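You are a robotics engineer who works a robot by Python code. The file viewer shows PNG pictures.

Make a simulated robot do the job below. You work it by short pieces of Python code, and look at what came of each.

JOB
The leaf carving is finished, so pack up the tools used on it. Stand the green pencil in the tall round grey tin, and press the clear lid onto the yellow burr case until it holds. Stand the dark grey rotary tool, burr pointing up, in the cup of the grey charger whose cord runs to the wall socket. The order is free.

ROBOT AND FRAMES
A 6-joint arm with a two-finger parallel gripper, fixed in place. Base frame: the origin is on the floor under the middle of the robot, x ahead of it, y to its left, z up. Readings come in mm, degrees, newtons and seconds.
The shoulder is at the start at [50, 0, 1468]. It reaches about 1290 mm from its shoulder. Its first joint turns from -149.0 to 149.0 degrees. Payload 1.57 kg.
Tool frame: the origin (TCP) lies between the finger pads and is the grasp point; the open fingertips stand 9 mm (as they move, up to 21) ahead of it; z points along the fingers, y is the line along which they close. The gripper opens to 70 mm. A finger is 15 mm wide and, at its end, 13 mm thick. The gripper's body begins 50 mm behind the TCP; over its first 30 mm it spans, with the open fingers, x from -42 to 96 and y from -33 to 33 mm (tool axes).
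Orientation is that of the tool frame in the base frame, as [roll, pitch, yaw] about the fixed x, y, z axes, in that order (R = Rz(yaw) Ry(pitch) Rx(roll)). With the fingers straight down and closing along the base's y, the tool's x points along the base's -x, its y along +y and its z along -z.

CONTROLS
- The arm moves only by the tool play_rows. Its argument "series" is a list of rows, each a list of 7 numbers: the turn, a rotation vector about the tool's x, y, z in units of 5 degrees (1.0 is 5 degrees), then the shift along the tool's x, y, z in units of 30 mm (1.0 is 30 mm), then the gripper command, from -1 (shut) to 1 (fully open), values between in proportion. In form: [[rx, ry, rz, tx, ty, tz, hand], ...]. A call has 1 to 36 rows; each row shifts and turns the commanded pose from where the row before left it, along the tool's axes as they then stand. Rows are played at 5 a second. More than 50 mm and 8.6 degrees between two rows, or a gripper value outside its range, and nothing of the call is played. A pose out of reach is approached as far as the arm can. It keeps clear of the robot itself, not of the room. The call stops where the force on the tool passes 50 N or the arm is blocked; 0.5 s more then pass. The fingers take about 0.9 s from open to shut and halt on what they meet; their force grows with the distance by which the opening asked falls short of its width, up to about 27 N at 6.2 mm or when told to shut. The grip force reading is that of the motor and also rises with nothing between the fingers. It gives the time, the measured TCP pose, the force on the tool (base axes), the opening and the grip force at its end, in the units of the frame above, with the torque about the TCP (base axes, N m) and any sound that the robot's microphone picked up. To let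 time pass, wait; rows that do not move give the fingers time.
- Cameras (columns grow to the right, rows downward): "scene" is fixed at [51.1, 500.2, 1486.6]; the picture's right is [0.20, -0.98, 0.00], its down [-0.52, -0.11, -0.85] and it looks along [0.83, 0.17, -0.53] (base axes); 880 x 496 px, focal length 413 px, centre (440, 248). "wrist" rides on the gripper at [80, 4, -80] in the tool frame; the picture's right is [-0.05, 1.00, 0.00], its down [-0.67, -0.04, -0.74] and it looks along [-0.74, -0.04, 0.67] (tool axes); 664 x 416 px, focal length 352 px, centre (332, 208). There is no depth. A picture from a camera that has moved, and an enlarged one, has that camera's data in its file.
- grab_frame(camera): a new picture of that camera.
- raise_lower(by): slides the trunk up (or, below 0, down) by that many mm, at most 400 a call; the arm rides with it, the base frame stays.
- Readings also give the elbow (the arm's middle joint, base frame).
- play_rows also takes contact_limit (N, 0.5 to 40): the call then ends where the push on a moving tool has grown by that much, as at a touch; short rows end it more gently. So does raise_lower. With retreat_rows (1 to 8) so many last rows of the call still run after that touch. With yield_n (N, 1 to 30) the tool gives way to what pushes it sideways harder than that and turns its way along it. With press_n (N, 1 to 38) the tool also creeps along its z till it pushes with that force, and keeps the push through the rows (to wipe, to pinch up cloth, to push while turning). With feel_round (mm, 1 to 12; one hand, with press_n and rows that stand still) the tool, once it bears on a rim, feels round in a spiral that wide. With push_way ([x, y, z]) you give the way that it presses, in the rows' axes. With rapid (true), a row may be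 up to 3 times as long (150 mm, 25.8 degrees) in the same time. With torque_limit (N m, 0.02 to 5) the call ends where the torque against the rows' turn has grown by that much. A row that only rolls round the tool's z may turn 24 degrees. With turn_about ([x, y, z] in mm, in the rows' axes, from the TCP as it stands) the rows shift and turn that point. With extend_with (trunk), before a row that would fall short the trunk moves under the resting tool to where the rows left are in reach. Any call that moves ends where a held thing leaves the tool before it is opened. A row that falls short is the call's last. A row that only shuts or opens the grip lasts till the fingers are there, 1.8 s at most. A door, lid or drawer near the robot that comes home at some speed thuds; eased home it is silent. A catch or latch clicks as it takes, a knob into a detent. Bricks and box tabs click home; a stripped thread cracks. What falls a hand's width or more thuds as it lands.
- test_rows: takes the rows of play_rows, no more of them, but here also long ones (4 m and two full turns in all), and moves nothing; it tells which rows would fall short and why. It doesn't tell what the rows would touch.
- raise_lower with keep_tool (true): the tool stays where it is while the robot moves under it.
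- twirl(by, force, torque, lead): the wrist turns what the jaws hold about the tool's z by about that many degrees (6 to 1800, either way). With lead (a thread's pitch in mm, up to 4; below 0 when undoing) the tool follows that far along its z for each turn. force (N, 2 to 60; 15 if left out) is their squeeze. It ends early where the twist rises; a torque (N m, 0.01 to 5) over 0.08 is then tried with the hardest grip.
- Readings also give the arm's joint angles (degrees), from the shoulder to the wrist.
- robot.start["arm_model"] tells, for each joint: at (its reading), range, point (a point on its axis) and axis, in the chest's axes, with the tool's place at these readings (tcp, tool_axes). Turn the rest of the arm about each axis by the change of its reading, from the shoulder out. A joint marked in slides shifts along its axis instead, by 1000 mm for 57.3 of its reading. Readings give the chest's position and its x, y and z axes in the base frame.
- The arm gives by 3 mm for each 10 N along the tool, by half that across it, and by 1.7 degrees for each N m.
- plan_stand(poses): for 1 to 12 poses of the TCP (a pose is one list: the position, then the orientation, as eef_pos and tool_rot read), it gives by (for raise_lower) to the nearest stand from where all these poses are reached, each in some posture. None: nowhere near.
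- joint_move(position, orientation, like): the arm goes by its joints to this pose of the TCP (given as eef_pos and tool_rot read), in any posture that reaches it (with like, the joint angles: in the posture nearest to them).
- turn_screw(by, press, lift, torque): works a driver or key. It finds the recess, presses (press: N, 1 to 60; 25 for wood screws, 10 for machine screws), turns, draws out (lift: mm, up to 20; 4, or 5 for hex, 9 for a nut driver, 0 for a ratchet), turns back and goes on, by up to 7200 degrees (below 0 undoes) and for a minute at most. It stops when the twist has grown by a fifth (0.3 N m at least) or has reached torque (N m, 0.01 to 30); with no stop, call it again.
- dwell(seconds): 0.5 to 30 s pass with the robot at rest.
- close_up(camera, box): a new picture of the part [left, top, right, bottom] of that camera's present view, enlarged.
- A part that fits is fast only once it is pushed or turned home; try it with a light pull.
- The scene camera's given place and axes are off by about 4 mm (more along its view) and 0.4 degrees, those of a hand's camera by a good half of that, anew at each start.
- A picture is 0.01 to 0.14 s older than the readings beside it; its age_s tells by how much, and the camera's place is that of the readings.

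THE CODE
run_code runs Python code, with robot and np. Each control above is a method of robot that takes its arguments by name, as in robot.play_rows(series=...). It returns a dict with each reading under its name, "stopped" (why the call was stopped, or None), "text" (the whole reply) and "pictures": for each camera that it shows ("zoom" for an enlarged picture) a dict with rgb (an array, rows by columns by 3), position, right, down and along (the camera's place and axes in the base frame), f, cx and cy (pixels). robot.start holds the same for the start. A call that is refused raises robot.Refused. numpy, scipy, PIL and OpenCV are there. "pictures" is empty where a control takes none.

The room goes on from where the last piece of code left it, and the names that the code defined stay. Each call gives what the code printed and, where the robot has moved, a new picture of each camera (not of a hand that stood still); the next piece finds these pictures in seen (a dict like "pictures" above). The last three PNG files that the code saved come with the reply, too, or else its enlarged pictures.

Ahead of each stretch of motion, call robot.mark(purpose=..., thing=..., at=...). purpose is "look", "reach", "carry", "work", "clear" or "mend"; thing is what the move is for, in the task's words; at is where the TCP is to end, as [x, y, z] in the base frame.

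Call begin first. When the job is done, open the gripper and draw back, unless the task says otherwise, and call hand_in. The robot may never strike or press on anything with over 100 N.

Request:
begin()

```text
The code runs in /workdir/runs/start0.
clock: 0.0
eef_pos: [447.1, 626.1, 1281.6]
tool_rot: [180.0, 0.0, -179.9]
ft_force: [0.5, 0.2, 0.3]
torque: [-0.02, 0.03, 0.01]
gripper_width: 69.5
grasp_force: 0.1
joint angles: [-57.6, 0.0, 7.3, 7.6, 0.0, -90.0, 57.6]
elbow: [393.4, 541.5, 1467.8]
trunk travel left (down, up): [-963.0, 7.0]
chest position: [0.4, -0.0, 1468.8]
chest axes: [[1.0, 0.0, 0.0], [0.0, 1.0, -0.0001], [0.0, 0.0001, 1.0]]
at 0 s; pictures: scene, wrist
```

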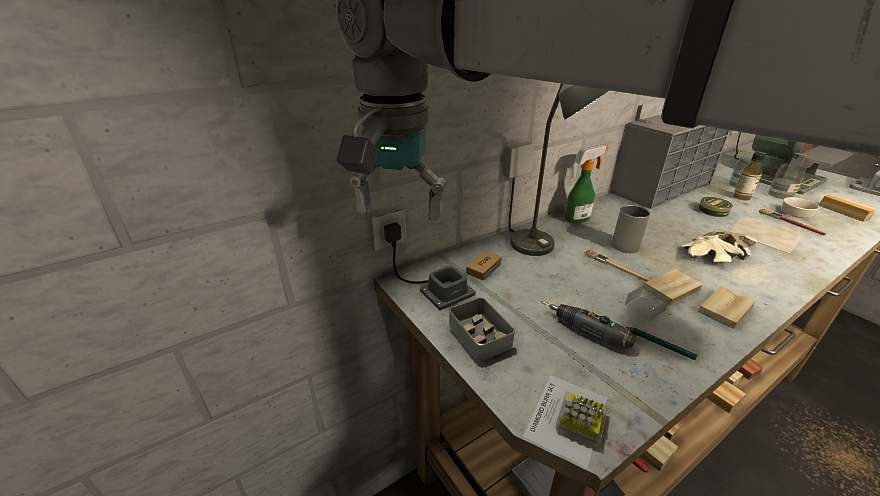

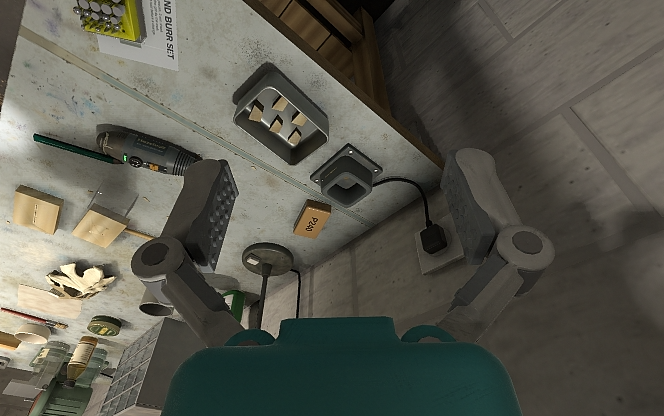

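```python
import json
s=robot.start
print(s.keys())
print(s['arm_model'])
for k,v in s['pictures'].items():
    print(k,{a:(b if a!='rgb' else b.shape) for a,b in v.items()})
r=robot.close_up(camera='scene',box=[500,340,660,460])
r2=robot.close_up(camera='scene',box=[530,250,720,380])
r3=robot.close_up(camera='scene',box=[370,220,540,370])
print(r['text'])
```

```text
dict_keys(['stopped', 'text', 'clock', 'eef_pos', 'tool_rot', 'ft_force', 'torque', 'gripper_width', 'grasp_force', 'joint angles', 'elbow', 'trunk travel left (down, up)', 'chest position', 'chest axes', 'pictures', 'arm_model'])
{'at': [-57.63, 0.0, 7.33, 7.62, 0.0, -90.0, 57.63], 'range': [[-147.0, 147.0], [0.0, 0.0], [0.0, 18.0], [0.0, 18.0], [-164.0, 164.0], [-115.0, 115.0], [-172.0, 172.0]], 'point': [[50.0, -0.1, -109.8], [50.0, -0.1, 0.2], [311.2, 412.0, 0.2], [393.2, 541.2, 0.2], [393.2, 541.2, 0.2], [446.7, 625.7, 0.2], [446.7, 625.7, -64.8]], 'axis': [[0.0, 0.0001, -1.0], [0.0, 0.0, 0.0], [0.5355, 0.8446, 0.0001], [0.5355, 0.8446, 0.0001], [0.5355, 0.8446, 0.0001], [0.8446, -0.5355, 0.0], [0.0001, 0.0, -1.0]], 'slides': [False, False, True, True, False, False, False], 'tcp': [446.7, 625.7, -185.9], 'tool_axes': [[-1.0, 0.0, -0.0001], [0.0001, 1.0, 0.0], [0.0001, 0.0, -1.0]]}
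scene {'position': array([  51.1,  500.2, 1486.6]), 'right': array([ 0.2019, -0.9794,  0.    ]), 'down': array([-0.521 , -0.1074, -0.8468]), 'along': array([ 0.8293,  0.171 , -0.532 ]), 'f': 412.6, 'cx': 440.0, 'cy': 248.0, 'age_s': 0.101, 'rgb': (496, 880, 3)}
wrist {'position': array([ 367. ,  630.3, 1362.2]), 'right': array([ 0.0553,  0.9985, -0.0017]), 'down': array([ 0.6671, -0.0357,  0.744 ]), 'along': array([ 0.7429, -0.0423, -0.6682]), 'f': 351.9, 'cx': 332.0, 'cy': 208.0, 'age_s': 0.125, 'rgb': (416, 664, 3)}
4.13 times; it has an f, cx and cy of its own
at 0 s; pictures: 002_zoom.png, 003_zoom.png, 004_zoom.png
```

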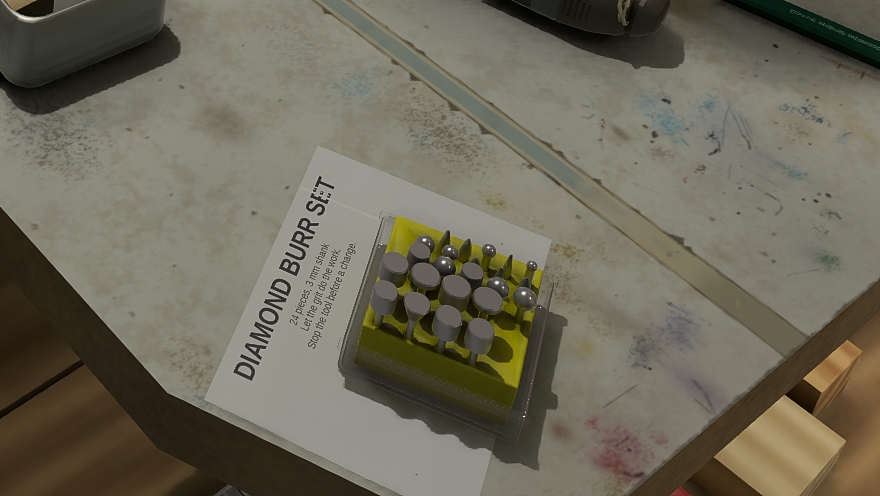

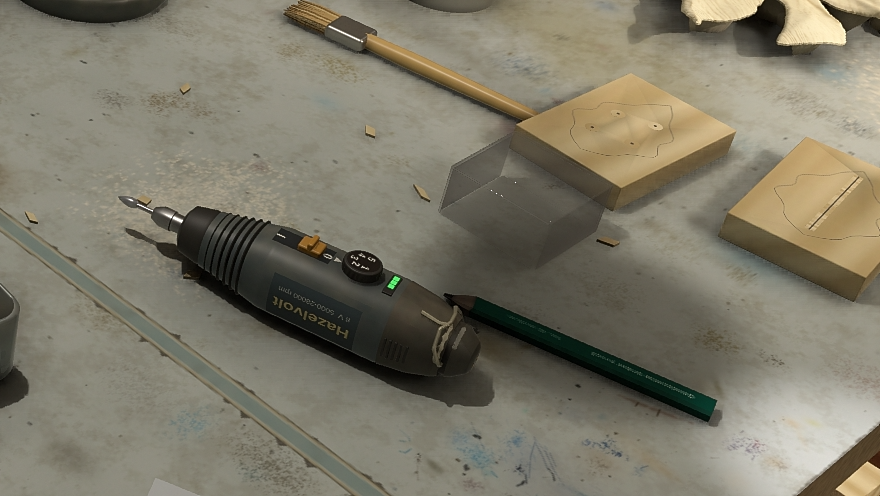

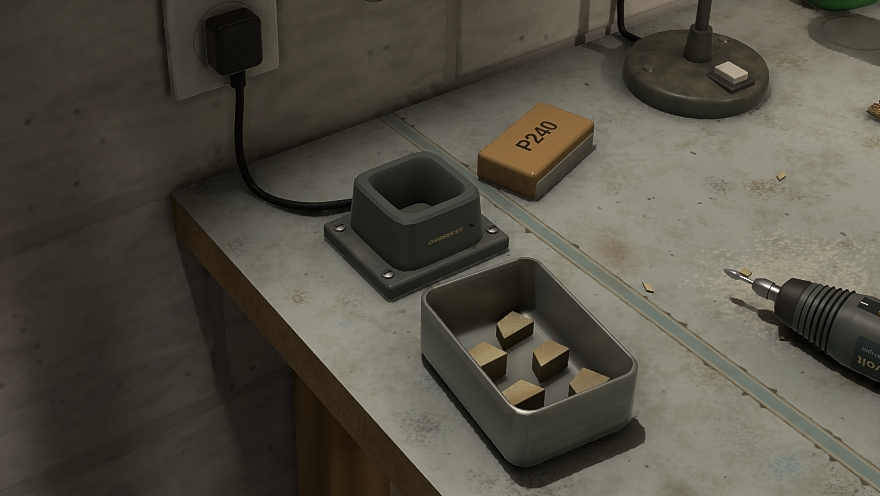

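```python
import cv2
from PIL import Image
from scipy.spatial.transform import Rotation as Rot
Z={}
def zoom(name,cam,box):
    r=robot.close_up(camera=cam,box=box)
    Z[name]=r['pictures']['zoom']
    return Z[name]
Z['s_case']=r['pictures']['zoom'];Z['s_tool']=r2['pictures']['zoom'];Z['s_chg']=r3['pictures']['zoom']
Z['s0']=s['pictures']['scene'];Z['w0']=s['pictures']['wrist']
zoom('w_case','wrist',[50,0,210,100])
zoom('w_tool','wrist',[20,110,220,250])
zoom('w_chg','wrist',[270,120,430,240])
for k,v in Z.items(): print(k,v['f'],v['cx'],v['cy'],v['rgb'].shape)
```

```text
s_case 1705.6 -138.7 -380.3 (496, 880, 3)
s_tool 1574.4 -265.8 -7.6 (496, 880, 3)
s_chg 1364.4 390.4 92.6 (496, 880, 3)
s0 412.6 440.0 248.0 (496, 880, 3)
w0 351.9 332.0 208.0 (416, 664, 3)
w_case 1460.4 1170.3 863.2 (416, 664, 3)
w_tool 1045.6 961.9 291.2 (416, 664, 3)
w_chg 1219.9 269.6 305.1 (416, 664, 3)
at 0 s; pictures: 005_zoom.png, 006_zoom.png, 007_zoom.png
```

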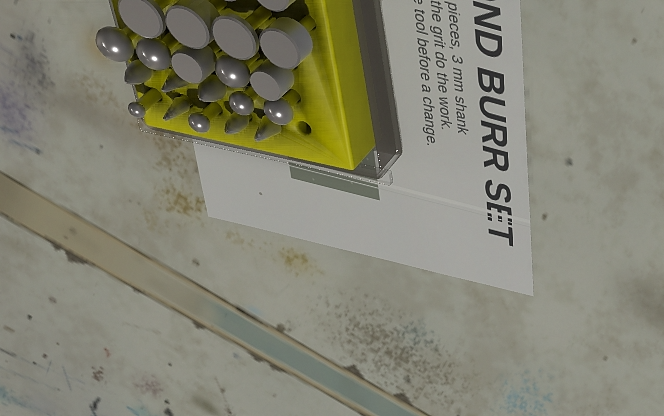

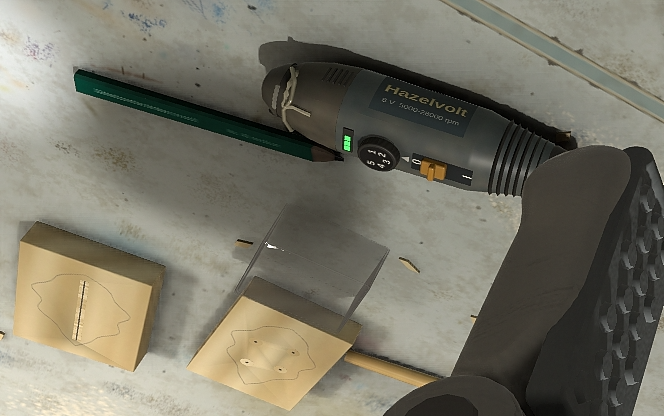

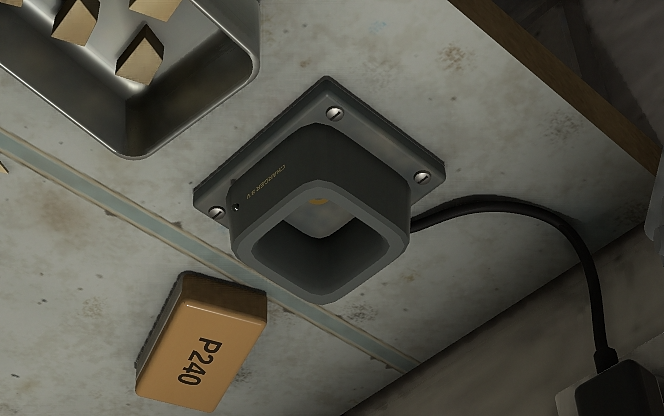

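```python
np.set_printoptions(precision=1,suppress=True)
def ray(p,u,v):
    if isinstance(p,str): p=Z[p]
    d=np.array(p['along'])+(u-p['cx'])/p['f']*np.array(p['right'])+(v-p['cy'])/p['f']*np.array(p['down'])
    return np.array(p['position'],float),d/np.linalg.norm(d)
def tri(*obs):
    A=np.zeros((3,3));b=np.zeros(3);rs=[ray(*o) for o in obs]
    for o,d in rs:
        M=np.eye(3)-np.outer(d,d);A+=M;b+=M@o
    X=np.linalg.solve(A,b)
    return X,np.array([np.linalg.norm(np.cross(X-o,d)) for o,d in rs])
def onz(p,u,v,z):
    o,d=ray(p,u,v);return o+d*(z-o[2])/d[2]
def proj(p,X):
    if isinstance(p,str): p=Z[p]
    d=np.array(X,float)-p['position']
    z=d@p['along']
    return np.stack([p['cx']+p['f']*(d@p['right'])/z,p['cy']+p['f']*(d@p['down'])/z],-1)
P={'paper1':(('s_case',319,146),('w_case',534,296)),
'paper2':(('s_case',551,240),('w_case',208,217)),
'ball':(('s_case',525,298),('w_case',114,45)),
'ball2':(('s_case',532,266),('w_case',136,110)),
'ycorner':(('s_case',396,216),('w_case',353,170)),
'chip':(('s_tool',422,192),('w_tool',409,265)),
'chip2':(('s_tool',608,241),('w_tool',245,243)),
'pencilend':(('s_tool',714,408),('w_tool',76,82)),
'penciltip':(('s_tool',445,296),('w_tool',343,159)),
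'dial':(('s_tool',363,263),('w_tool',378,156)),
'led':(('s_tool',394,283),('w_tool',347,143)),
'switch':(('s_tool',314,243),('w_tool',432,172)),
'screw1':(('s_chg',388,274),('w_chg',335,114)),
'screw2':(('s_chg',340,228),('w_chg',422,177)),
'screw3':(('s_chg',492,230),('w_chg',217,212)),
'blk':(('s_tool',620,189),('w_tool',243,294)),
'blk2':(('s_tool',516,125),('w_tool',353,344)),
}
for k,v in P.items(): print(k,*tri(*v))
zoom('s_lid','scene',[610,265,690,325]);zoom('w_lid','wrist',[75,165,155,235]);zoom('s_tin','scene',[580,190,690,270]);
```

```text
paper1 [589.4 406.3 897.3] [1.4 1.4]
paper2 [556.5 314.5 900.1] [1.6 1.6]
ball [495.4 339.4 937.1] [1.1 1.1]
ball2 [512.3 334.4 935. ] [1.3 1.3]
ycorner [535.7 380.9 923.8] [1.7 1.7]
chip [829.3 252.5 904.6] [2. 2.]
chip2 [806.2 157.6 903.3] [1.6 1.6]
pencilend [678.7 141.5 908.2] [1.4 1.4]
penciltip [741.5 253.9 903.7] [2.2 2.2]
dial [703.8 309.9 949.3] [1.5 1.5]
led [698.  294.5 944.3] [1.9 1.9]
switch [717.5 331.7 947.2] [1.8 1.8]
screw1 [739.5 641.8 904.3] [2.2 2.2]
screw2 [784.6 685.2 901.5] [2.3 2.3]
screw3 [796.1 580.4 908.4] [2.6 2.6]
blk [832.5 149.8 921.4] [2.1 2.1]
blk2 [885.5 194.3 920.8] [2.3 2.3]
at 0 s; pictures: 008_zoom.png, 009_zoom.png, 010_zoom.png
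```

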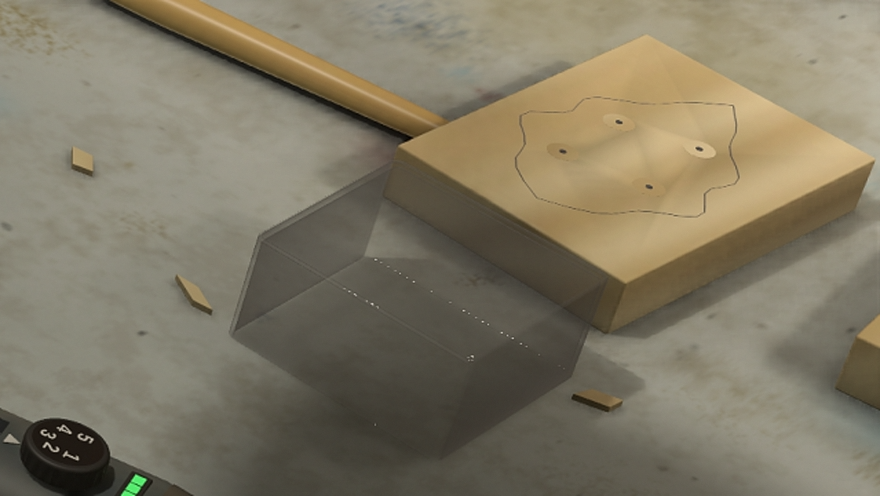

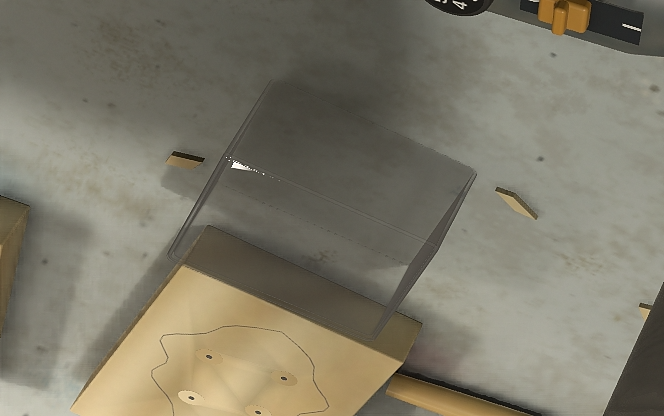

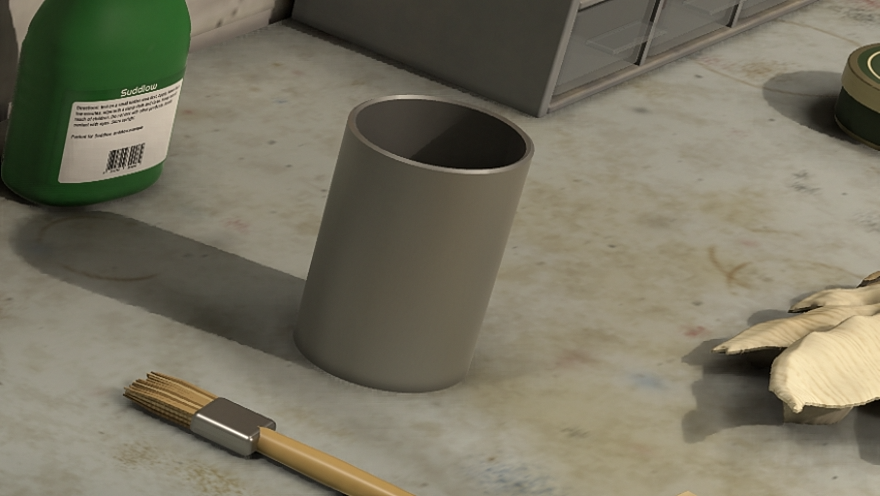

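```python
def topdown(p,z,xr,yr,sc=1.0):
    # image: up = +x, left = +y
    if isinstance(p,str): p=Z[p]
    xs=np.arange(xr[1],xr[0],-1/sc); ys=np.arange(yr[1],yr[0],-1/sc)
    X,Y=np.meshgrid(xs,ys,indexing='ij')
    uv=proj(p,np.stack([X,Y,np.full_like(X,z)],-1)).astype(np.float32)
    im=cv2.remap(np.ascontiguousarray(p['rgb']),uv[...,0]-0.5,uv[...,1]-0.5,cv2.INTER_CUBIC)
    return im
def grid(im,xr,yr,sc,step):
    im=im.copy()
    for x in np.arange(np.ceil(xr[0]/step)*step,xr[1],step):
        v=int(round((xr[1]-x)*sc)); cv2.line(im,(0,v),(12,v),(255,0,0),1); cv2.putText(im,str(int(x)),(14,v+4),0,0.4,(255,255,0),1)
        for y in np.arange(np.ceil(yr[0]/step)*step,yr[1],step):
            u=int(round((yr[1]-y)*sc)); cv2.circle(im,(u,v),1,(255,0,0),-1)
    for y in np.arange(np.ceil(yr[0]/step)*step,yr[1],step):
        u=int(round((yr[1]-y)*sc)); cv2.putText(im,str(int(y)),(u-12,12),0,0.4,(255,255,0),1)
    return im
zoom('s_wide','scene',[360,60,880,496])
xr=(350,1350);yr=(-250,850)
Image.fromarray(grid(topdown('s_wide',900,xr,yr),xr,yr,1,100)).save('map.png')
P={'lid top near-left':(('s_lid',259,236),('w_lid',439,247)),
'lid top near-right':(('s_lid',472,360),('w_lid',226,156)),
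'lid top far-left':(('s_lid',392,164),('w_lid',377,340)),
'lid top far-right':(('s_lid',609,272),('w_lid',168,256)),
'lid bot near-left':(('s_lid',231,334),('w_lid',477,172)),
'lid bot near-right':(('s_lid',442,460),('w_lid',272,80)),
}
for k,v in P.items(): print(k,*tri(*v))
for uv in [(231,334),(442,460),(573,376),(365,257)]: print(onz('s_lid',*uv,900))
print('tin',onz('s_tin',294,340,900),onz('s_tin',470,370,900),onz('s_tin',380,389,900))
zoom('w_tin','wrist',[110,230,330,350]);
Image.fromarray(Z['w_tin']['rgb']).save('wtin.png')
Image.fromarray(Z['s_wide']['rgb']).save('swide.png')
```

```text
lid top near-left [816.9 245.1 934.4] [2. 2.]
lid top near-right [774.7 202.5 935. ] [1.9 1.9]
lid top far-left [859.1 204.  933.5] [2.6 2.6]
lid top far-right [814.8 162.2 936.9] [1.2 1.2]
lid bot near-left [817.9 244.1 901.1] [2.3 2.3]
lid bot near-right [776.1 200.6 901.3] [1.9 1.9]
[815.9 245.3 900. ]
[775.  201.4 900. ]
[816.1 160.9 900. ]
[857.4 204.  900. ]
tin [1074.9  237.7  900. ] [1064.4  167.4  900. ] [1040.8  207.7  900. ]
at 0 s; pictures: map.png, wtin.png, swide.png
```

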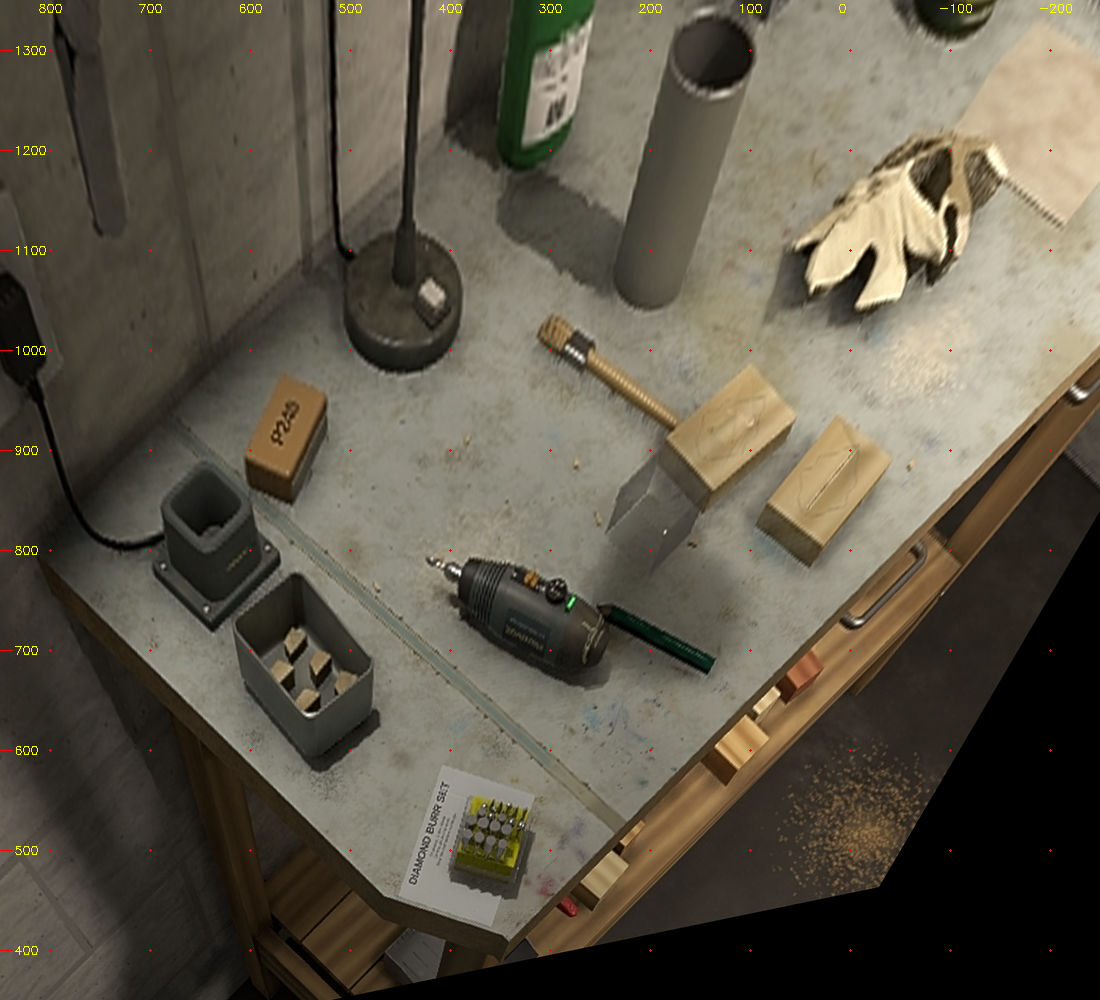

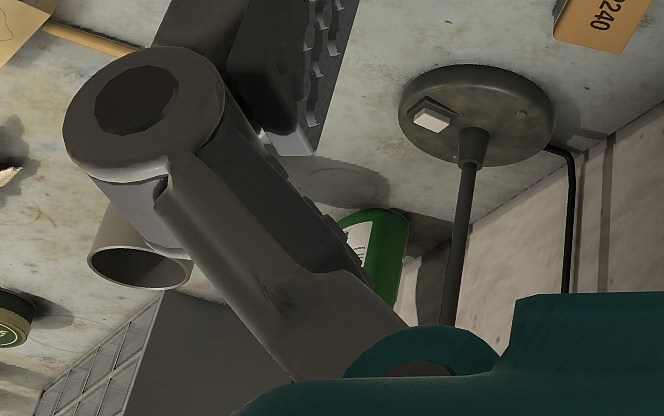

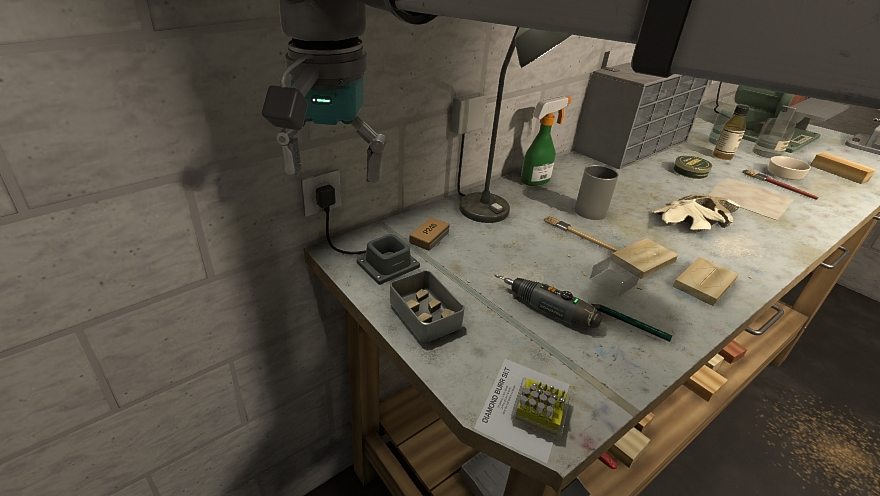

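```python
from scipy.spatial.transform import Slerp
def Rrpy(rpy): return Rot.from_euler('xyz',rpy,degrees=True)
def Rdown(az,tilt=0):
    # tool x azimuth az, fingers down; tilt>0 leans tool z toward tool +x
    a=np.radians(az); x=np.array([np.cos(a),np.sin(a),0]); z=np.array([0,0,-1.]); y=np.cross(z,x)
    return Rot.from_matrix(np.c_[x,y,z])*Rot.from_euler('y',tilt,degrees=True)
cmd={'p':np.array(s['eef_pos'],float),'R':Rrpy(s['tool_rot']),'g':1.0}
def rows_from(poses,start=None):
    st=start or cmd
    p,R=st['p'],st['R'];rows=[]
    for q,Q,g in poses:
        rv=(R.inv()*Q).as_rotvec(degrees=True)/5
        t=R.inv().apply(np.array(q,float)-p)/30
        rows.append([*map(float,rv),*map(float,t),float(g)]);p,R=np.array(q,float),Q
    return rows
def line(p0,R0,p1,R1,n,g):
    sl=Slerp([0,1],Rot.concatenate([R0,R1]))
    return [(p0+(np.array(p1)-p0)*t,sl(t),g) for t in np.linspace(0,1,n+1)[1:]]
ps=line(cmd['p'],cmd['R'],[816,203,1000],Rdown(135),20,1)
t=robot.test_rows(series=rows_from(ps));print(t)
print(robot.plan_stand(poses=[[816,203,925,180,0,135]]))
print(robot.plan_stand(poses=[[816,203,925,180,0,135],[816,203,1025,180,0,135]]))
# tin rim fit
from scipy.optimize import least_squares
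def fitcircle(obs,x0):
    def f(x):
        return [np.linalg.norm(onz(p,u,v,x[2])[:2]-x[:2])-x[3] for p,u,v in obs]
    r=least_squares(f,x0);return r.x,r.fun
obs=[('s_tin',348,120),('s_tin',405,95),('s_tin',534,148),('s_tin',478,174),('s_tin',405,163),('s_tin',490,111),('w_tin',87,259),('w_tin',115,246),('w_tin',160,291),('w_tin',120,285),('w_tin',190,280)]
print(fitcircle(obs,[1072,202,1005,36]))
```

```text
{'stopped': None, 'text': "would fall short: row 1, 2, 3, 4, 5, 6, 7, 8, 9, 10, 11, 12, 13, 14, 15, 16, 17, 18, 19, 20 (row 1: the arm can't take that pose from this posture; short by 29.0 mm and 2.0 degrees; no clear posture reaches the last pose from here; with extend_with the robot looks for a place from which the rows are in reach)", 'would fall short': "row 1, 2, 3, 4, 5, 6, 7, 8, 9, 10, 11, 12, 13, 14, 15, 16, 17, 18, 19, 20 (row 1: the arm can't take that pose from this posture; short by 29.0 mm and 2.0 degrees; no clear posture reaches the last pose from here; with extend_with the robot looks for a place from which the rows are in reach)", 'pictures': {}}
{'stopped': None, 'text': 'by: None', 'by': None, 'pictures': {}}
{'stopped': None, 'text': 'by: None', 'by': None, 'pictures': {}}
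(array([1064.3,  206.8, 1012.6,   36.7]), array([-1.5, -7.9, -0.6,  4.6,  4.6, -6.5, -0.5, -7.2,  7.3,  7. ,  0.6]))
at 0 s; pictures: scene, wrist
```

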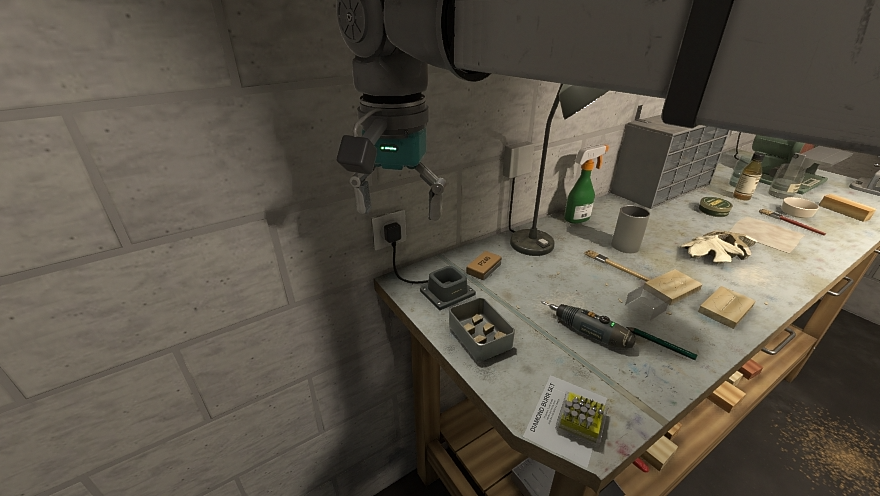

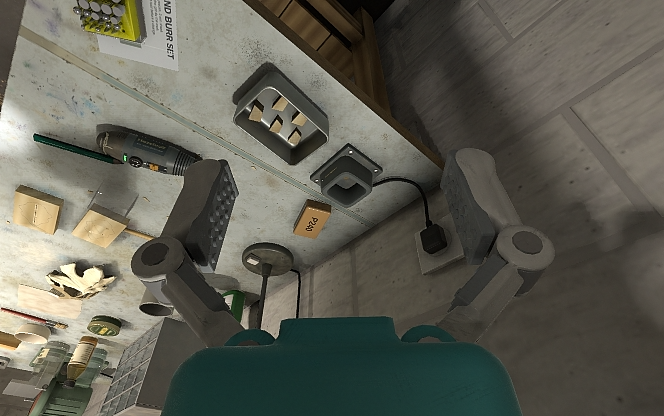

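```python
def T(rows):
    try:
        return robot.test_rows(series=rows)['text']
    except Exception as e: return 'ERR '+str(e)
print(np.array(rows_from(ps))[:2].tolist())
print('z',T([[0,0,0,0,0,1,1]]*12))
print('z small',T([[0,0,0,0,0,0.2,1]]*12))
print('x',T([[0,0,0,-1,0,0,1]]*8))
print('y',T([[0,0,0,0,-1,0,1]]*8))
print('rz',T([[0,0,1,0,0,0,1]]*8))
print('ry',T([[0,1,0,0,0,0,1]]*8))
print('ry-',T([[0,-1,0,0,0,0,1]]*8))
print('0',T([[0,0,0,0,0,0,1]]*2))
for p in ([447,626,1281,180,0,180],[447,626,1181,180,0,180],[447,626,1000,180,0,180],[816,203,1281,180,0,180],[816,203,1281,180,0,135],[816,203,931,180,0,180]):
    print(p,robot.plan_stand(poses=[p])['text'])
```

```text
[[6.650618893892057e-17, -2.7615785320772828e-17, 0.4510000000000002, -0.6136016495028335, -0.7062386786936522, 0.4693333333333308, 1.0], [6.650618893892099e-17, -2.761578532077284e-17, 0.45099999999999996, -0.6409148640323293, -0.6815483787802449, 0.46933333333333843, 1.0]]
z would fall short: row 1, 2, 3, 4, 5, 6, 7, 8, 9, 10, 11, 12 (row 1: the arm can't take that pose from this posture; short by 30.0 mm and 0.0 degrees; no clear posture reaches the last pose from here; with extend_with the robot looks for a place from which the rows are in reach)
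z small would fall short: row 1, 2, 3, 4, 5, 6, 7, 8, 9, 10, 11, 12 (row 1: the arm can't take that pose from this posture; short by 6.0 mm and 0.0 degrees; no clear posture reaches the last pose from here; with extend_with the robot looks for a place from which the rows are in reach)
x every row is in reach
y every row is in reach
rz every row is in reach
ry would fall short: row 8 (row 8: the arm can't take that pose from this posture; short by 1.0 mm and 4.0 degrees; no clear posture reaches the last pose from here; with extend_with the robot looks for a place from which the rows are in reach)
ry- would fall short: row 8 (row 8: the arm can't take that pose from this posture; short by 1.0 mm and 4.0 degrees; no clear posture reaches the last pose from here; with extend_with the robot looks for a place from which the rows are in reach)
0 every row is in reach
[447, 626, 1281, 180, 0, 180] by: 0.0
[447, 626, 1181, 180, 0, 180] by: -100.0
[447, 626, 1000, 180, 0, 180] by: None
[816, 203, 1281, 180, 0, 180] by: 0.0
[816, 203, 1281, 180, 0, 135] by: 0.0
[816, 203, 931, 180, 0, 180] by: None
at 0 s; pictures: scene, wrist
```

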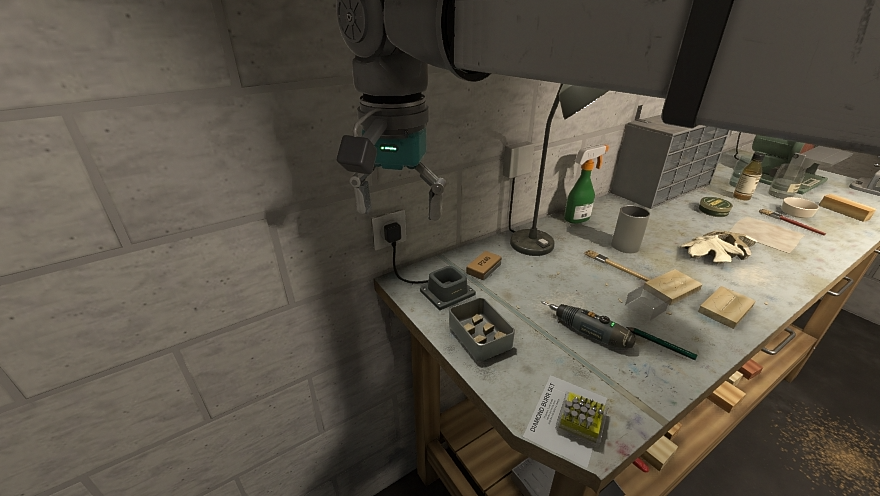

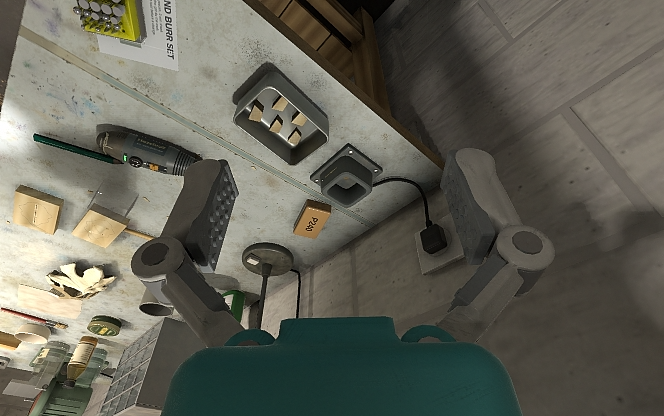

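```python
for dz in (0.03,0.1,0.2,-0.1,-0.2,0.5,1,1.5):
    print(dz,T([[0,0,0,0,0,dz,1]])[:330])
print('ry7',T([[0,1,0,0,0,0,1]]*7))
print('ry12',T([[0,-1,0,0,0,0,1]]*16))
print('rx',T([[1,0,0,0,0,0,1]]*12))
print('rx-',T([[-1,0,0,0,0,0,1]]*12))
for z in (1271,1261,1251,1231,1200,1131,1081,1031,981,931,881):
    p=[447,626,z,180,0,180]
    print(p,robot.plan_stand(poses=[p])['text'])
```

```text
0.03 every row is in reach
0.1 every row is in reach
0.2 would fall short: row 1 (row 1: the arm can't take that pose from this posture; short by 6.0 mm and 0.0 degrees; no clear posture reaches the last pose from here; with extend_with the robot looks for a place from which the rows are in reach)
-0.1 would fall short: row 1 (row 1: the arm can't take that pose from this posture; short by 3.0 mm and 0.0 degrees; no clear posture reaches the last pose from here; with extend_with the robot looks for a place from which the rows are in reach)
-0.2 would fall short: row 1 (row 1: the arm can't take that pose from this posture; short by 6.0 mm and 0.0 degrees; no clear posture reaches the last pose from here; it does with the tool turned by [-15.0, 0.0, 0.0] degrees about the base axes; with extend_with the robot looks for a place from which the rows are in reach)
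0.5 would fall short: row 1 (row 1: the arm can't take that pose from this posture; short by 15.0 mm and 0.0 degrees; no clear posture reaches the last pose from here; with extend_with the robot looks for a place from which the rows are in reach)
1 would fall short: row 1 (row 1: the arm can't take that pose from this posture; short by 30.0 mm and 0.0 degrees; no clear posture reaches the last pose from here; with extend_with the robot looks for a place from which the rows are in reach)
1.5 would fall short: row 1 (row 1: the arm can't take that pose from this posture; short by 45.0 mm and 0.0 degrees; no clear posture reaches the last pose from here; with extend_with the robot looks for a place from which the rows are in reach)
ry7 every row is in reach
ry12 would fall short: row 8, 9, 10, 11, 12, 13, 14, 15, 16 (row 8: the arm can't take that pose from this posture; short by 1.0 mm and 4.0 degrees; no clear posture reaches the last pose from here; with extend_with the robot looks for a place from which the rows are in reach)
rx would fall short: row 8, 9, 10, 11, 12 (row 8: the arm can't take that pose from this posture; short by 1.0 mm and 4.0 degrees; no clear posture reaches the last pose from here; with extend_with the robot looks for a place from which the rows are in reach)
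rx- would fall short: row 8, 9, 10, 11, 12 (row 8: the arm can't take that pose from this posture; short by 1.0 mm and 4.0 degrees; no clear posture reaches the last pose from here; with extend_with the robot looks for a place from which the rows are in reach)
[447, 626, 1271, 180, 0, 180] by: None
[447, 626, 1261, 180, 0, 180] by: None
[447, 626, 1251, 180, 0, 180] by: None
[447, 626, 1231, 180, 0, 180] by: None
[447, 626, 1200, 180, 0, 180] by: None
[447, 626, 1131, 180, 0, 180] by: None
[447, 626, 1081, 180, 0, 180] by: -200.0
[447, 626, 1031, 180, 0, 180] by: None
[447, 626, 981, 180, 0, 180] by: -300.0
[447, 626, 931, 180, 0, 180] by: None
[447, 626, 881, 180, 0, 180] by: -400.0
at 0 s; pictures: scene, wrist
```

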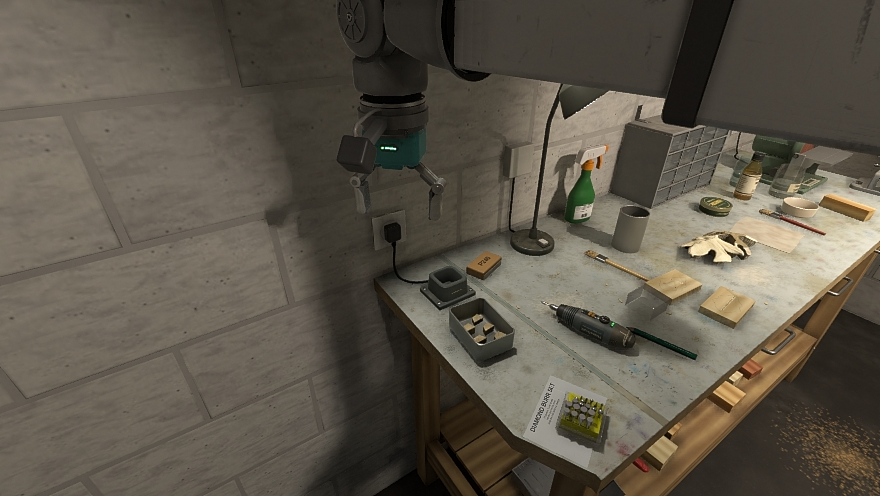

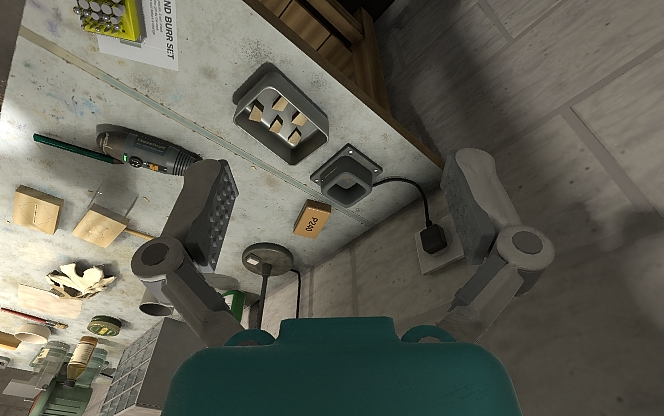

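```python
p0=cmd['p'];R0=cmd['R']
def TP(poses): return T(rows_from(poses))[:260]
for tilt in (1,5,10,20,30):
    R1=R0*Rot.from_euler('y',-tilt,degrees=True)
    a=line(p0,R0,p0,R1,6,1)
    print(tilt,'down',TP(a+line(p0,R1,p0+[0,0,-60],R1,12,1)))
    print(tilt,'up',TP(a+line(p0,R1,p0+[0,0,60],R1,12,1)))
print('tiny',T([[0,0,0,0,0,0.03,1]]*30)[:260])
print('diag',T([[0,0,0,-1,0,0.1,1]]*10)[:260])
# tilt about the wrist centre
w=p0+[0,0,186.1]
ps=[(w+(R0*Rot.from_euler('y',-t,degrees=True)).apply([0,0,186.1]),R0*Rot.from_euler('y',-t,degrees=True),1) for t in np.arange(5,91,5)]
print('about wrist',TP(ps))
```

```text
1 down would fall short: row 7, 8, 9, 10, 11, 12, 13, 14, 15, 16, 17, 18 (row 7: the arm can't take that pose from this posture; short by 5.0 mm and 0.0 degrees; no clear posture reaches the last pose from here; with extend_with the robot looks for a place from which
1 up would fall short: row 7, 8, 9, 10, 11, 12, 13, 14, 15, 16, 17, 18 (row 7: the arm can't take that pose from this posture; short by 5.0 mm and 0.0 degrees; no clear posture reaches the last pose from here; with extend_with the robot looks for a place from which
5 down would fall short: row 7, 8, 9, 10, 11, 12, 13, 14, 15, 16, 17, 18 (row 7: the arm can't take that pose from this posture; short by 6.0 mm and 0.0 degrees; no clear posture reaches the last pose from here; with extend_with the robot looks for a place from which
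5 up would fall short: row 7, 8, 9, 10, 11, 12, 13, 14, 15, 16, 17, 18 (row 7: the arm can't take that pose from this posture; short by 4.0 mm and 0.0 degrees; no clear posture reaches the last pose from here; with extend_with the robot looks for a place from which
10 down would fall short: row 7, 8, 9, 10, 11, 12, 13, 14, 15, 16, 17, 18 (row 7: the arm can't take that pose from this posture; short by 5.0 mm and 0.0 degrees; no clear posture reaches the last pose from here; with extend_with the robot looks for a place from which
10 up would fall short: row 7, 8, 9, 10, 11, 12, 13, 14, 15, 16, 17, 18 (row 7: the arm can't take that pose from this posture; short by 5.0 mm and 0.0 degrees; no clear posture reaches the last pose from here; with extend_with the robot looks for a place from which
20 down would fall short: row 3, 5, 7, 8, 9, 10, 11, 12, 13, 14, 15, 16, 17, 18 (row 3: the arm can't take that pose from this posture; short by 1.0 mm and 3.0 degrees; no clear posture reaches the last pose from here; with extend_with the robot looks for a place from
20 up would fall short: row 3, 5, 8, 9, 10, 11, 12, 13, 14, 15, 16, 17, 18 (row 3: the arm can't take that pose from this posture; short by 1.0 mm and 3.0 degrees; no clear posture reaches the last pose from here; with extend_with the robot looks for a place from wh
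30 down would fall short: row 7, 8, 9, 10, 11, 12, 13, 14, 15, 16, 17, 18 (row 7: the arm can't take that pose from this posture; short by 5.0 mm and 0.0 degrees; no clear posture reaches the last pose from here; with extend_with the robot looks for a place from which
30 up would fall short: row 7, 8, 9, 10, 11, 12, 13, 14, 15, 16, 17, 18 (row 7: the arm can't take that pose from this posture; short by 5.0 mm and 0.0 degrees; no clear posture reaches the last pose from here; with extend_with the robot looks for a place from which
tiny every row is in reach
diag would fall short: row 1, 2, 3, 4, 5, 6, 7, 8, 9, 10 (row 1: the arm can't take that pose from this posture; short by 10.0 mm and 0.0 degrees; no clear posture reaches the last pose from here; with extend_with the robot looks for a place from which the rows are
about wrist every row is in reach
at 0 s; pictures: scene, wrist
```

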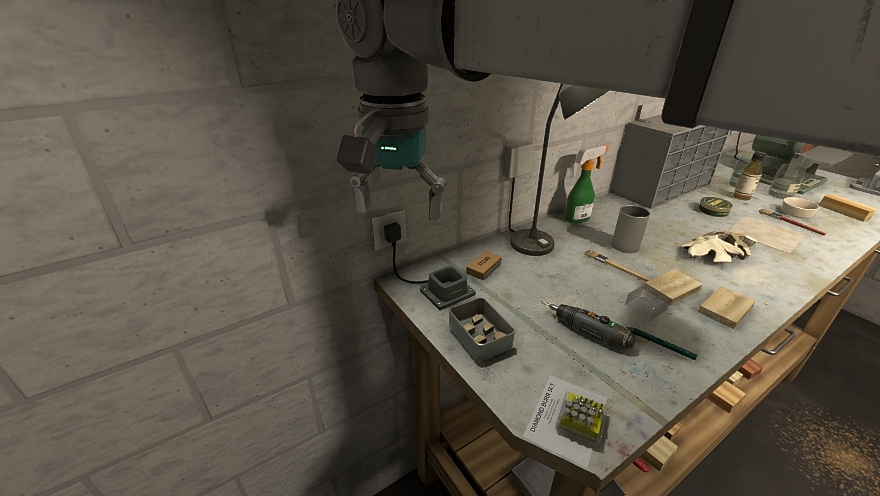

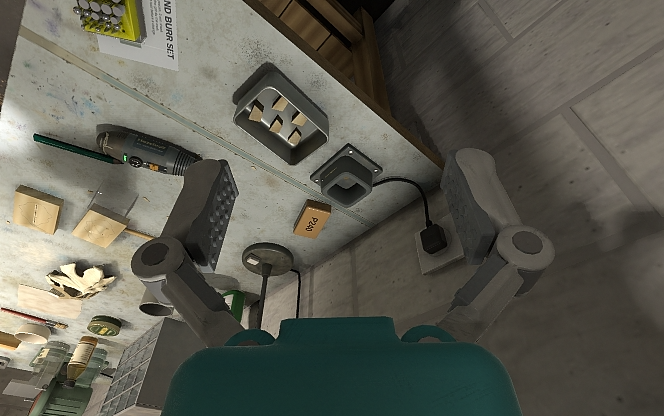

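```python
last=s
def sync(r):
    global last
    last=r
    cmd['p']=np.array(r['eef_pos'],float);cmd['R']=Rrpy(r['tool_rot'])
def ease(n):
    t=np.linspace(0,1,n+1)[1:]
    if n<4: return t
    v=np.minimum(1,np.minimum((np.arange(n)+0.7)/2.5,(n-np.arange(n)-0.3)/2.5))
    return np.minimum(np.cumsum(v)/v.sum(),1)
def seg(p1,R1=None,g=None,v=35,w=7,p0=None,R0=None,g0=None):
    p0=cmd['p'] if p0 is None else np.array(p0,float);R0=cmd['R'] if R0 is None else R0
    R1=R0 if R1 is None else R1;g0=cmd['g'] if g0 is None else g0;g=g0 if g is None else g
    p1=np.array(p1,float);d=np.linalg.norm(p1-p0);a=np.degrees((R0.inv()*R1).magnitude())
    n=1
    while True:
        ts=ease(n);m=np.diff(np.r_[0,ts]).max()
        if m*d<=v and m*a<=w: break
        n+=1
    sl=Slerp([0,1],Rot.concatenate([R0,R1]))
    return [(p0+(p1-p0)*t,sl(t),g0+(g-g0)*t) for t in ts]
def play(poses,**kw):
    r=robot.play_rows(series=rows_from(poses),**kw)
    cmd['g']=poses[-1][2];sync(r);print(r['text']);return r
def lift(by,**kw):
    r=robot.raise_lower(by=float(by),**kw);sync(r);print(r['text']);return r
robot.mark(purpose='reach',thing='clear lid',at=[816,203,925])
r=play(seg([485,430,1060],Rdown(150)))
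```

```text
clock: 0.6
eef_pos: [447.0, 626.1, 1281.9]
tool_rot: [180.0, 0.0, -179.9]
ft_force: [0.5, -0.6, 1.4]
torque: [-0.01, 0.0, 0.0]
gripper_width: 69.5
grasp_force: 0.1
joint angles: [-57.6, 0.0, 7.3, 7.6, 0.0, -90.0, 57.6]
elbow: [390.9, 539.1, 1466.2]
out of reach, approached as far as the arm can: row 1 (row 1: the arm can't take that pose from this posture; short by 9.0 mm and 1.0 degrees)
joints allow a turn about the tool's z of: [110.0, -230.0]
trunk travel left (down, up): [-963.0, 7.0]
chest position: [0.5, -0.0, 1468.8]
chest axes: [[1.0, 0.0, 0.0], [0.0, 1.0, -0.0001], [0.0, 0.0001, 1.0]]
at 1 s; pictures: scene, wrist
```

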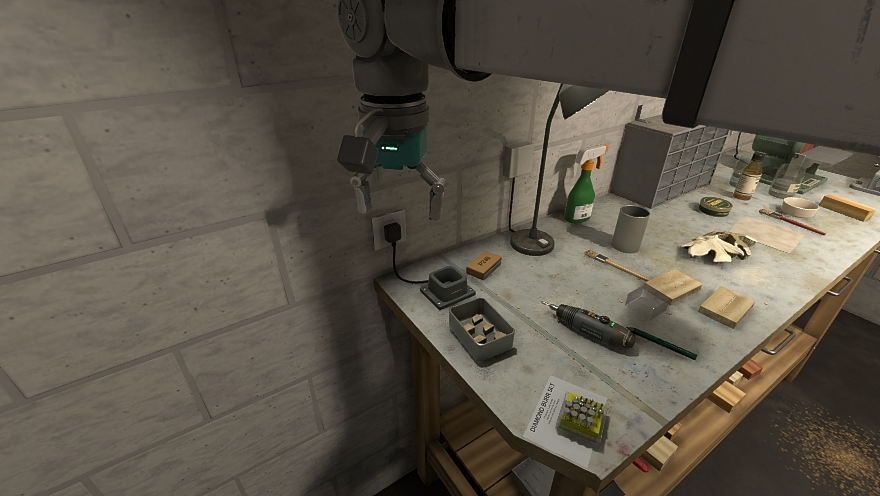

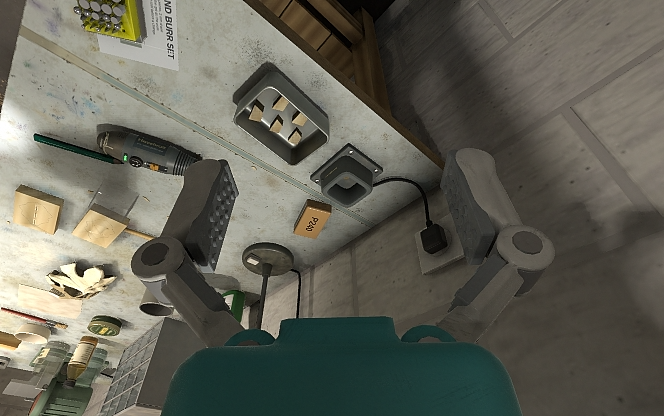

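```python
L=186.3
def wrist(p,R): return np.array(p,float)-R.apply([0,0,L])
def lev(xy,R1=None,g=None,v=35,w=7,p0=None,R0=None,g0=None):
    # level move of the wrist centre; TCP ends over xy
    p0=cmd['p'] if p0 is None else np.array(p0,float);R0=cmd['R'] if R0 is None else R0
    R1=R0 if R1 is None else R1
    h=wrist(p0,R0)[2]
    p1=np.array([xy[0],xy[1],h+R1.apply([0,0,L])[2]])
    ps=seg(p1,R1,g,v,w,p0,R0,g0)
    return [(np.array([p[0],p[1],h+R.apply([0,0,L])[2]]),R,gg) for p,R,gg in ps]
ps=lev([480,410],Rdown(150));print(TP(ps))
r=play(ps)
def grab(name,cam):
    Z[name]=robot.grab_frame(camera=cam)['pictures'][cam];Z[name]['tcp']=(cmd['p'].copy(),cmd['R']);return Z[name]
_zoom=zoom
def zoom(name,cam,box):
    p=_zoom(name,cam,[int(round(b)) for b in box]);p['tcp']=(cmd['p'].copy(),cmd['R']);return p
for k in Z: Z[k]['tcp']=(np.array(s['eef_pos'],float),Rrpy(s['tool_rot']))
grab('w1','wrist');grab('s1','scene');
```

```text
every row is in reach
clock: 3.0
eef_pos: [480.4, 409.5, 1282.3]
tool_rot: [-180.0, -0.3, 150.0]
ft_force: [-0.1, 0.2, 0.1]
torque: [0.0, 0.02, -0.02]
gripper_width: 69.5
grasp_force: 0.1
joint angles: [-43.5, 0.0, 3.1, 3.4, 0.3, -90.0, 73.4]
elbow: [407.0, 340.7, 1468.0]
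joints allow a turn about the tool's z of: [90.0, -240.0]
trunk travel left (down, up): [-963.0, 7.0]
chest position: [0.4, 0.1, 1468.8]
chest axes: [[1.0, 0.0, 0.0], [0.0, 1.0, -0.0001], [0.0, 0.0001, 1.0]]
at 3 s; pictures: scene, wrist
```

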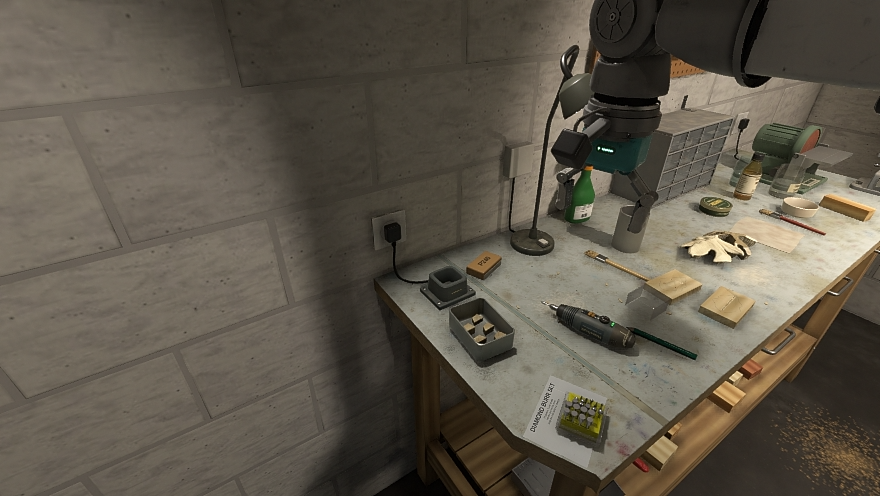

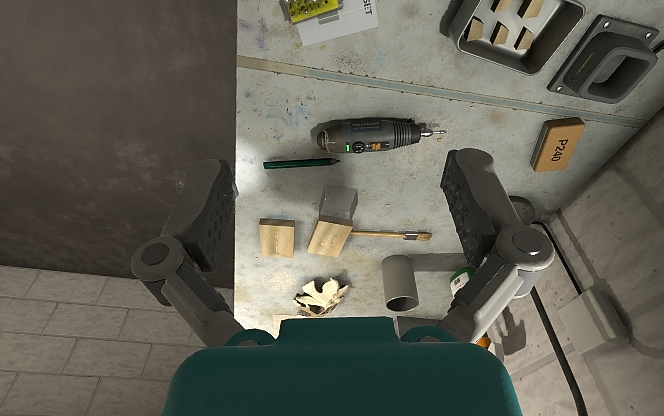

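```python
zoom('w1_tool','wrist',[255,85,455,210]);zoom('w1_tin','wrist',[290,180,490,320]);zoom('w1_chg','wrist',[504,5,664,110]);
```

```text
at 3 s; pictures: 077_zoom.png, 078_zoom.png, 079_zoom.png
```

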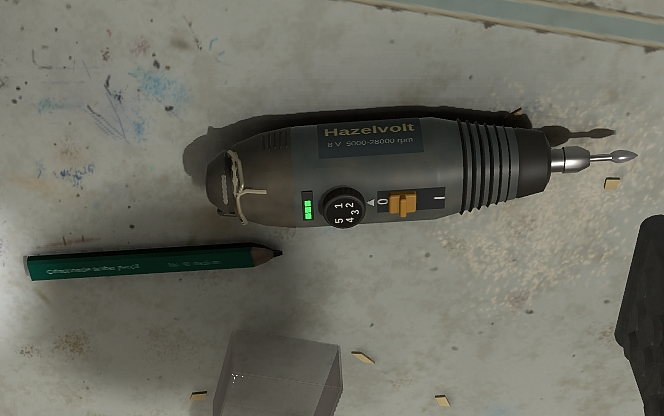

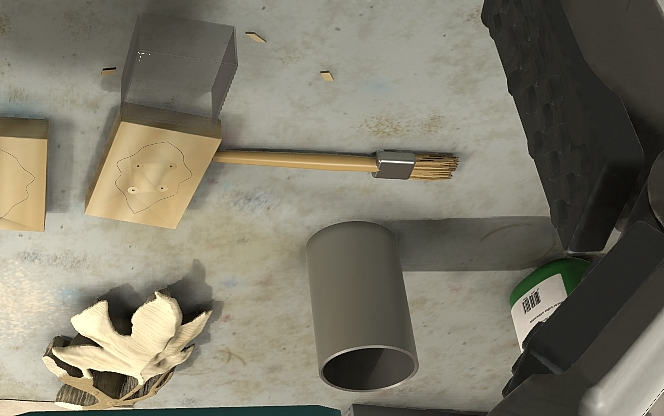

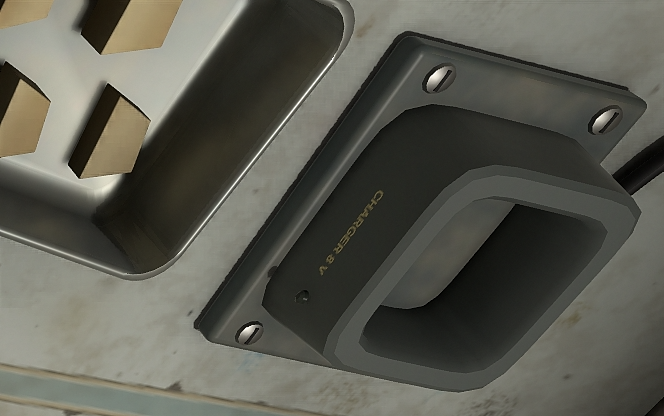

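```python
r=lift(-272)
grab('w2','wrist');grab('s2','scene');
def zoom_at(name,cam,X,half):
    p=robot.grab_frame(camera=cam)['pictures'][cam];u,v=proj(p,X);H,W=p['rgb'].shape[:2]
    hv=half*H/W
    u=np.clip(u,half,W-half);v=np.clip(v,hv,H-hv)
    return zoom(name,cam,[u-half,v-hv,u+half,v+hv])
def show(name,fn=None,sc=1,gam=1):
    im=Z[name]['rgb']
    if gam!=1: im=(255*(im/255.)**gam).astype(np.uint8)
    if sc!=1: im=cv2.resize(im,None,fx=sc,fy=sc,interpolation=cv2.INTER_CUBIC)
    Image.fromarray(im).save(fn or name+'.png')
zoom_at('w2_case','wrist',[505,355,920],110);show('w2_case',sc=2)
```

```text
clock: 6.6
eef_pos: [480.0, 409.4, 1009.2]
tool_rot: [-180.0, -0.3, 150.0]
ft_force: [-0.9, -0.1, 0.7]
torque: [0.02, -0.02, -0.02]
gripper_width: 69.5
grasp_force: 0.0
joint angles: [-43.5, 0.0, 3.1, 3.4, 0.2, -90.1, 73.5]
elbow: [408.4, 338.5, 1198.7]
trunk travel left (down, up): [-691.0, 279.0]
chest position: [-0.5, 0.4, 1196.0]
chest axes: [[1.0, 0.0, -0.0001], [0.0, 1.0, -0.0001], [0.0001, 0.0001, 1.0]]
at 7 s; pictures: scene, wrist, w2_case.png
```

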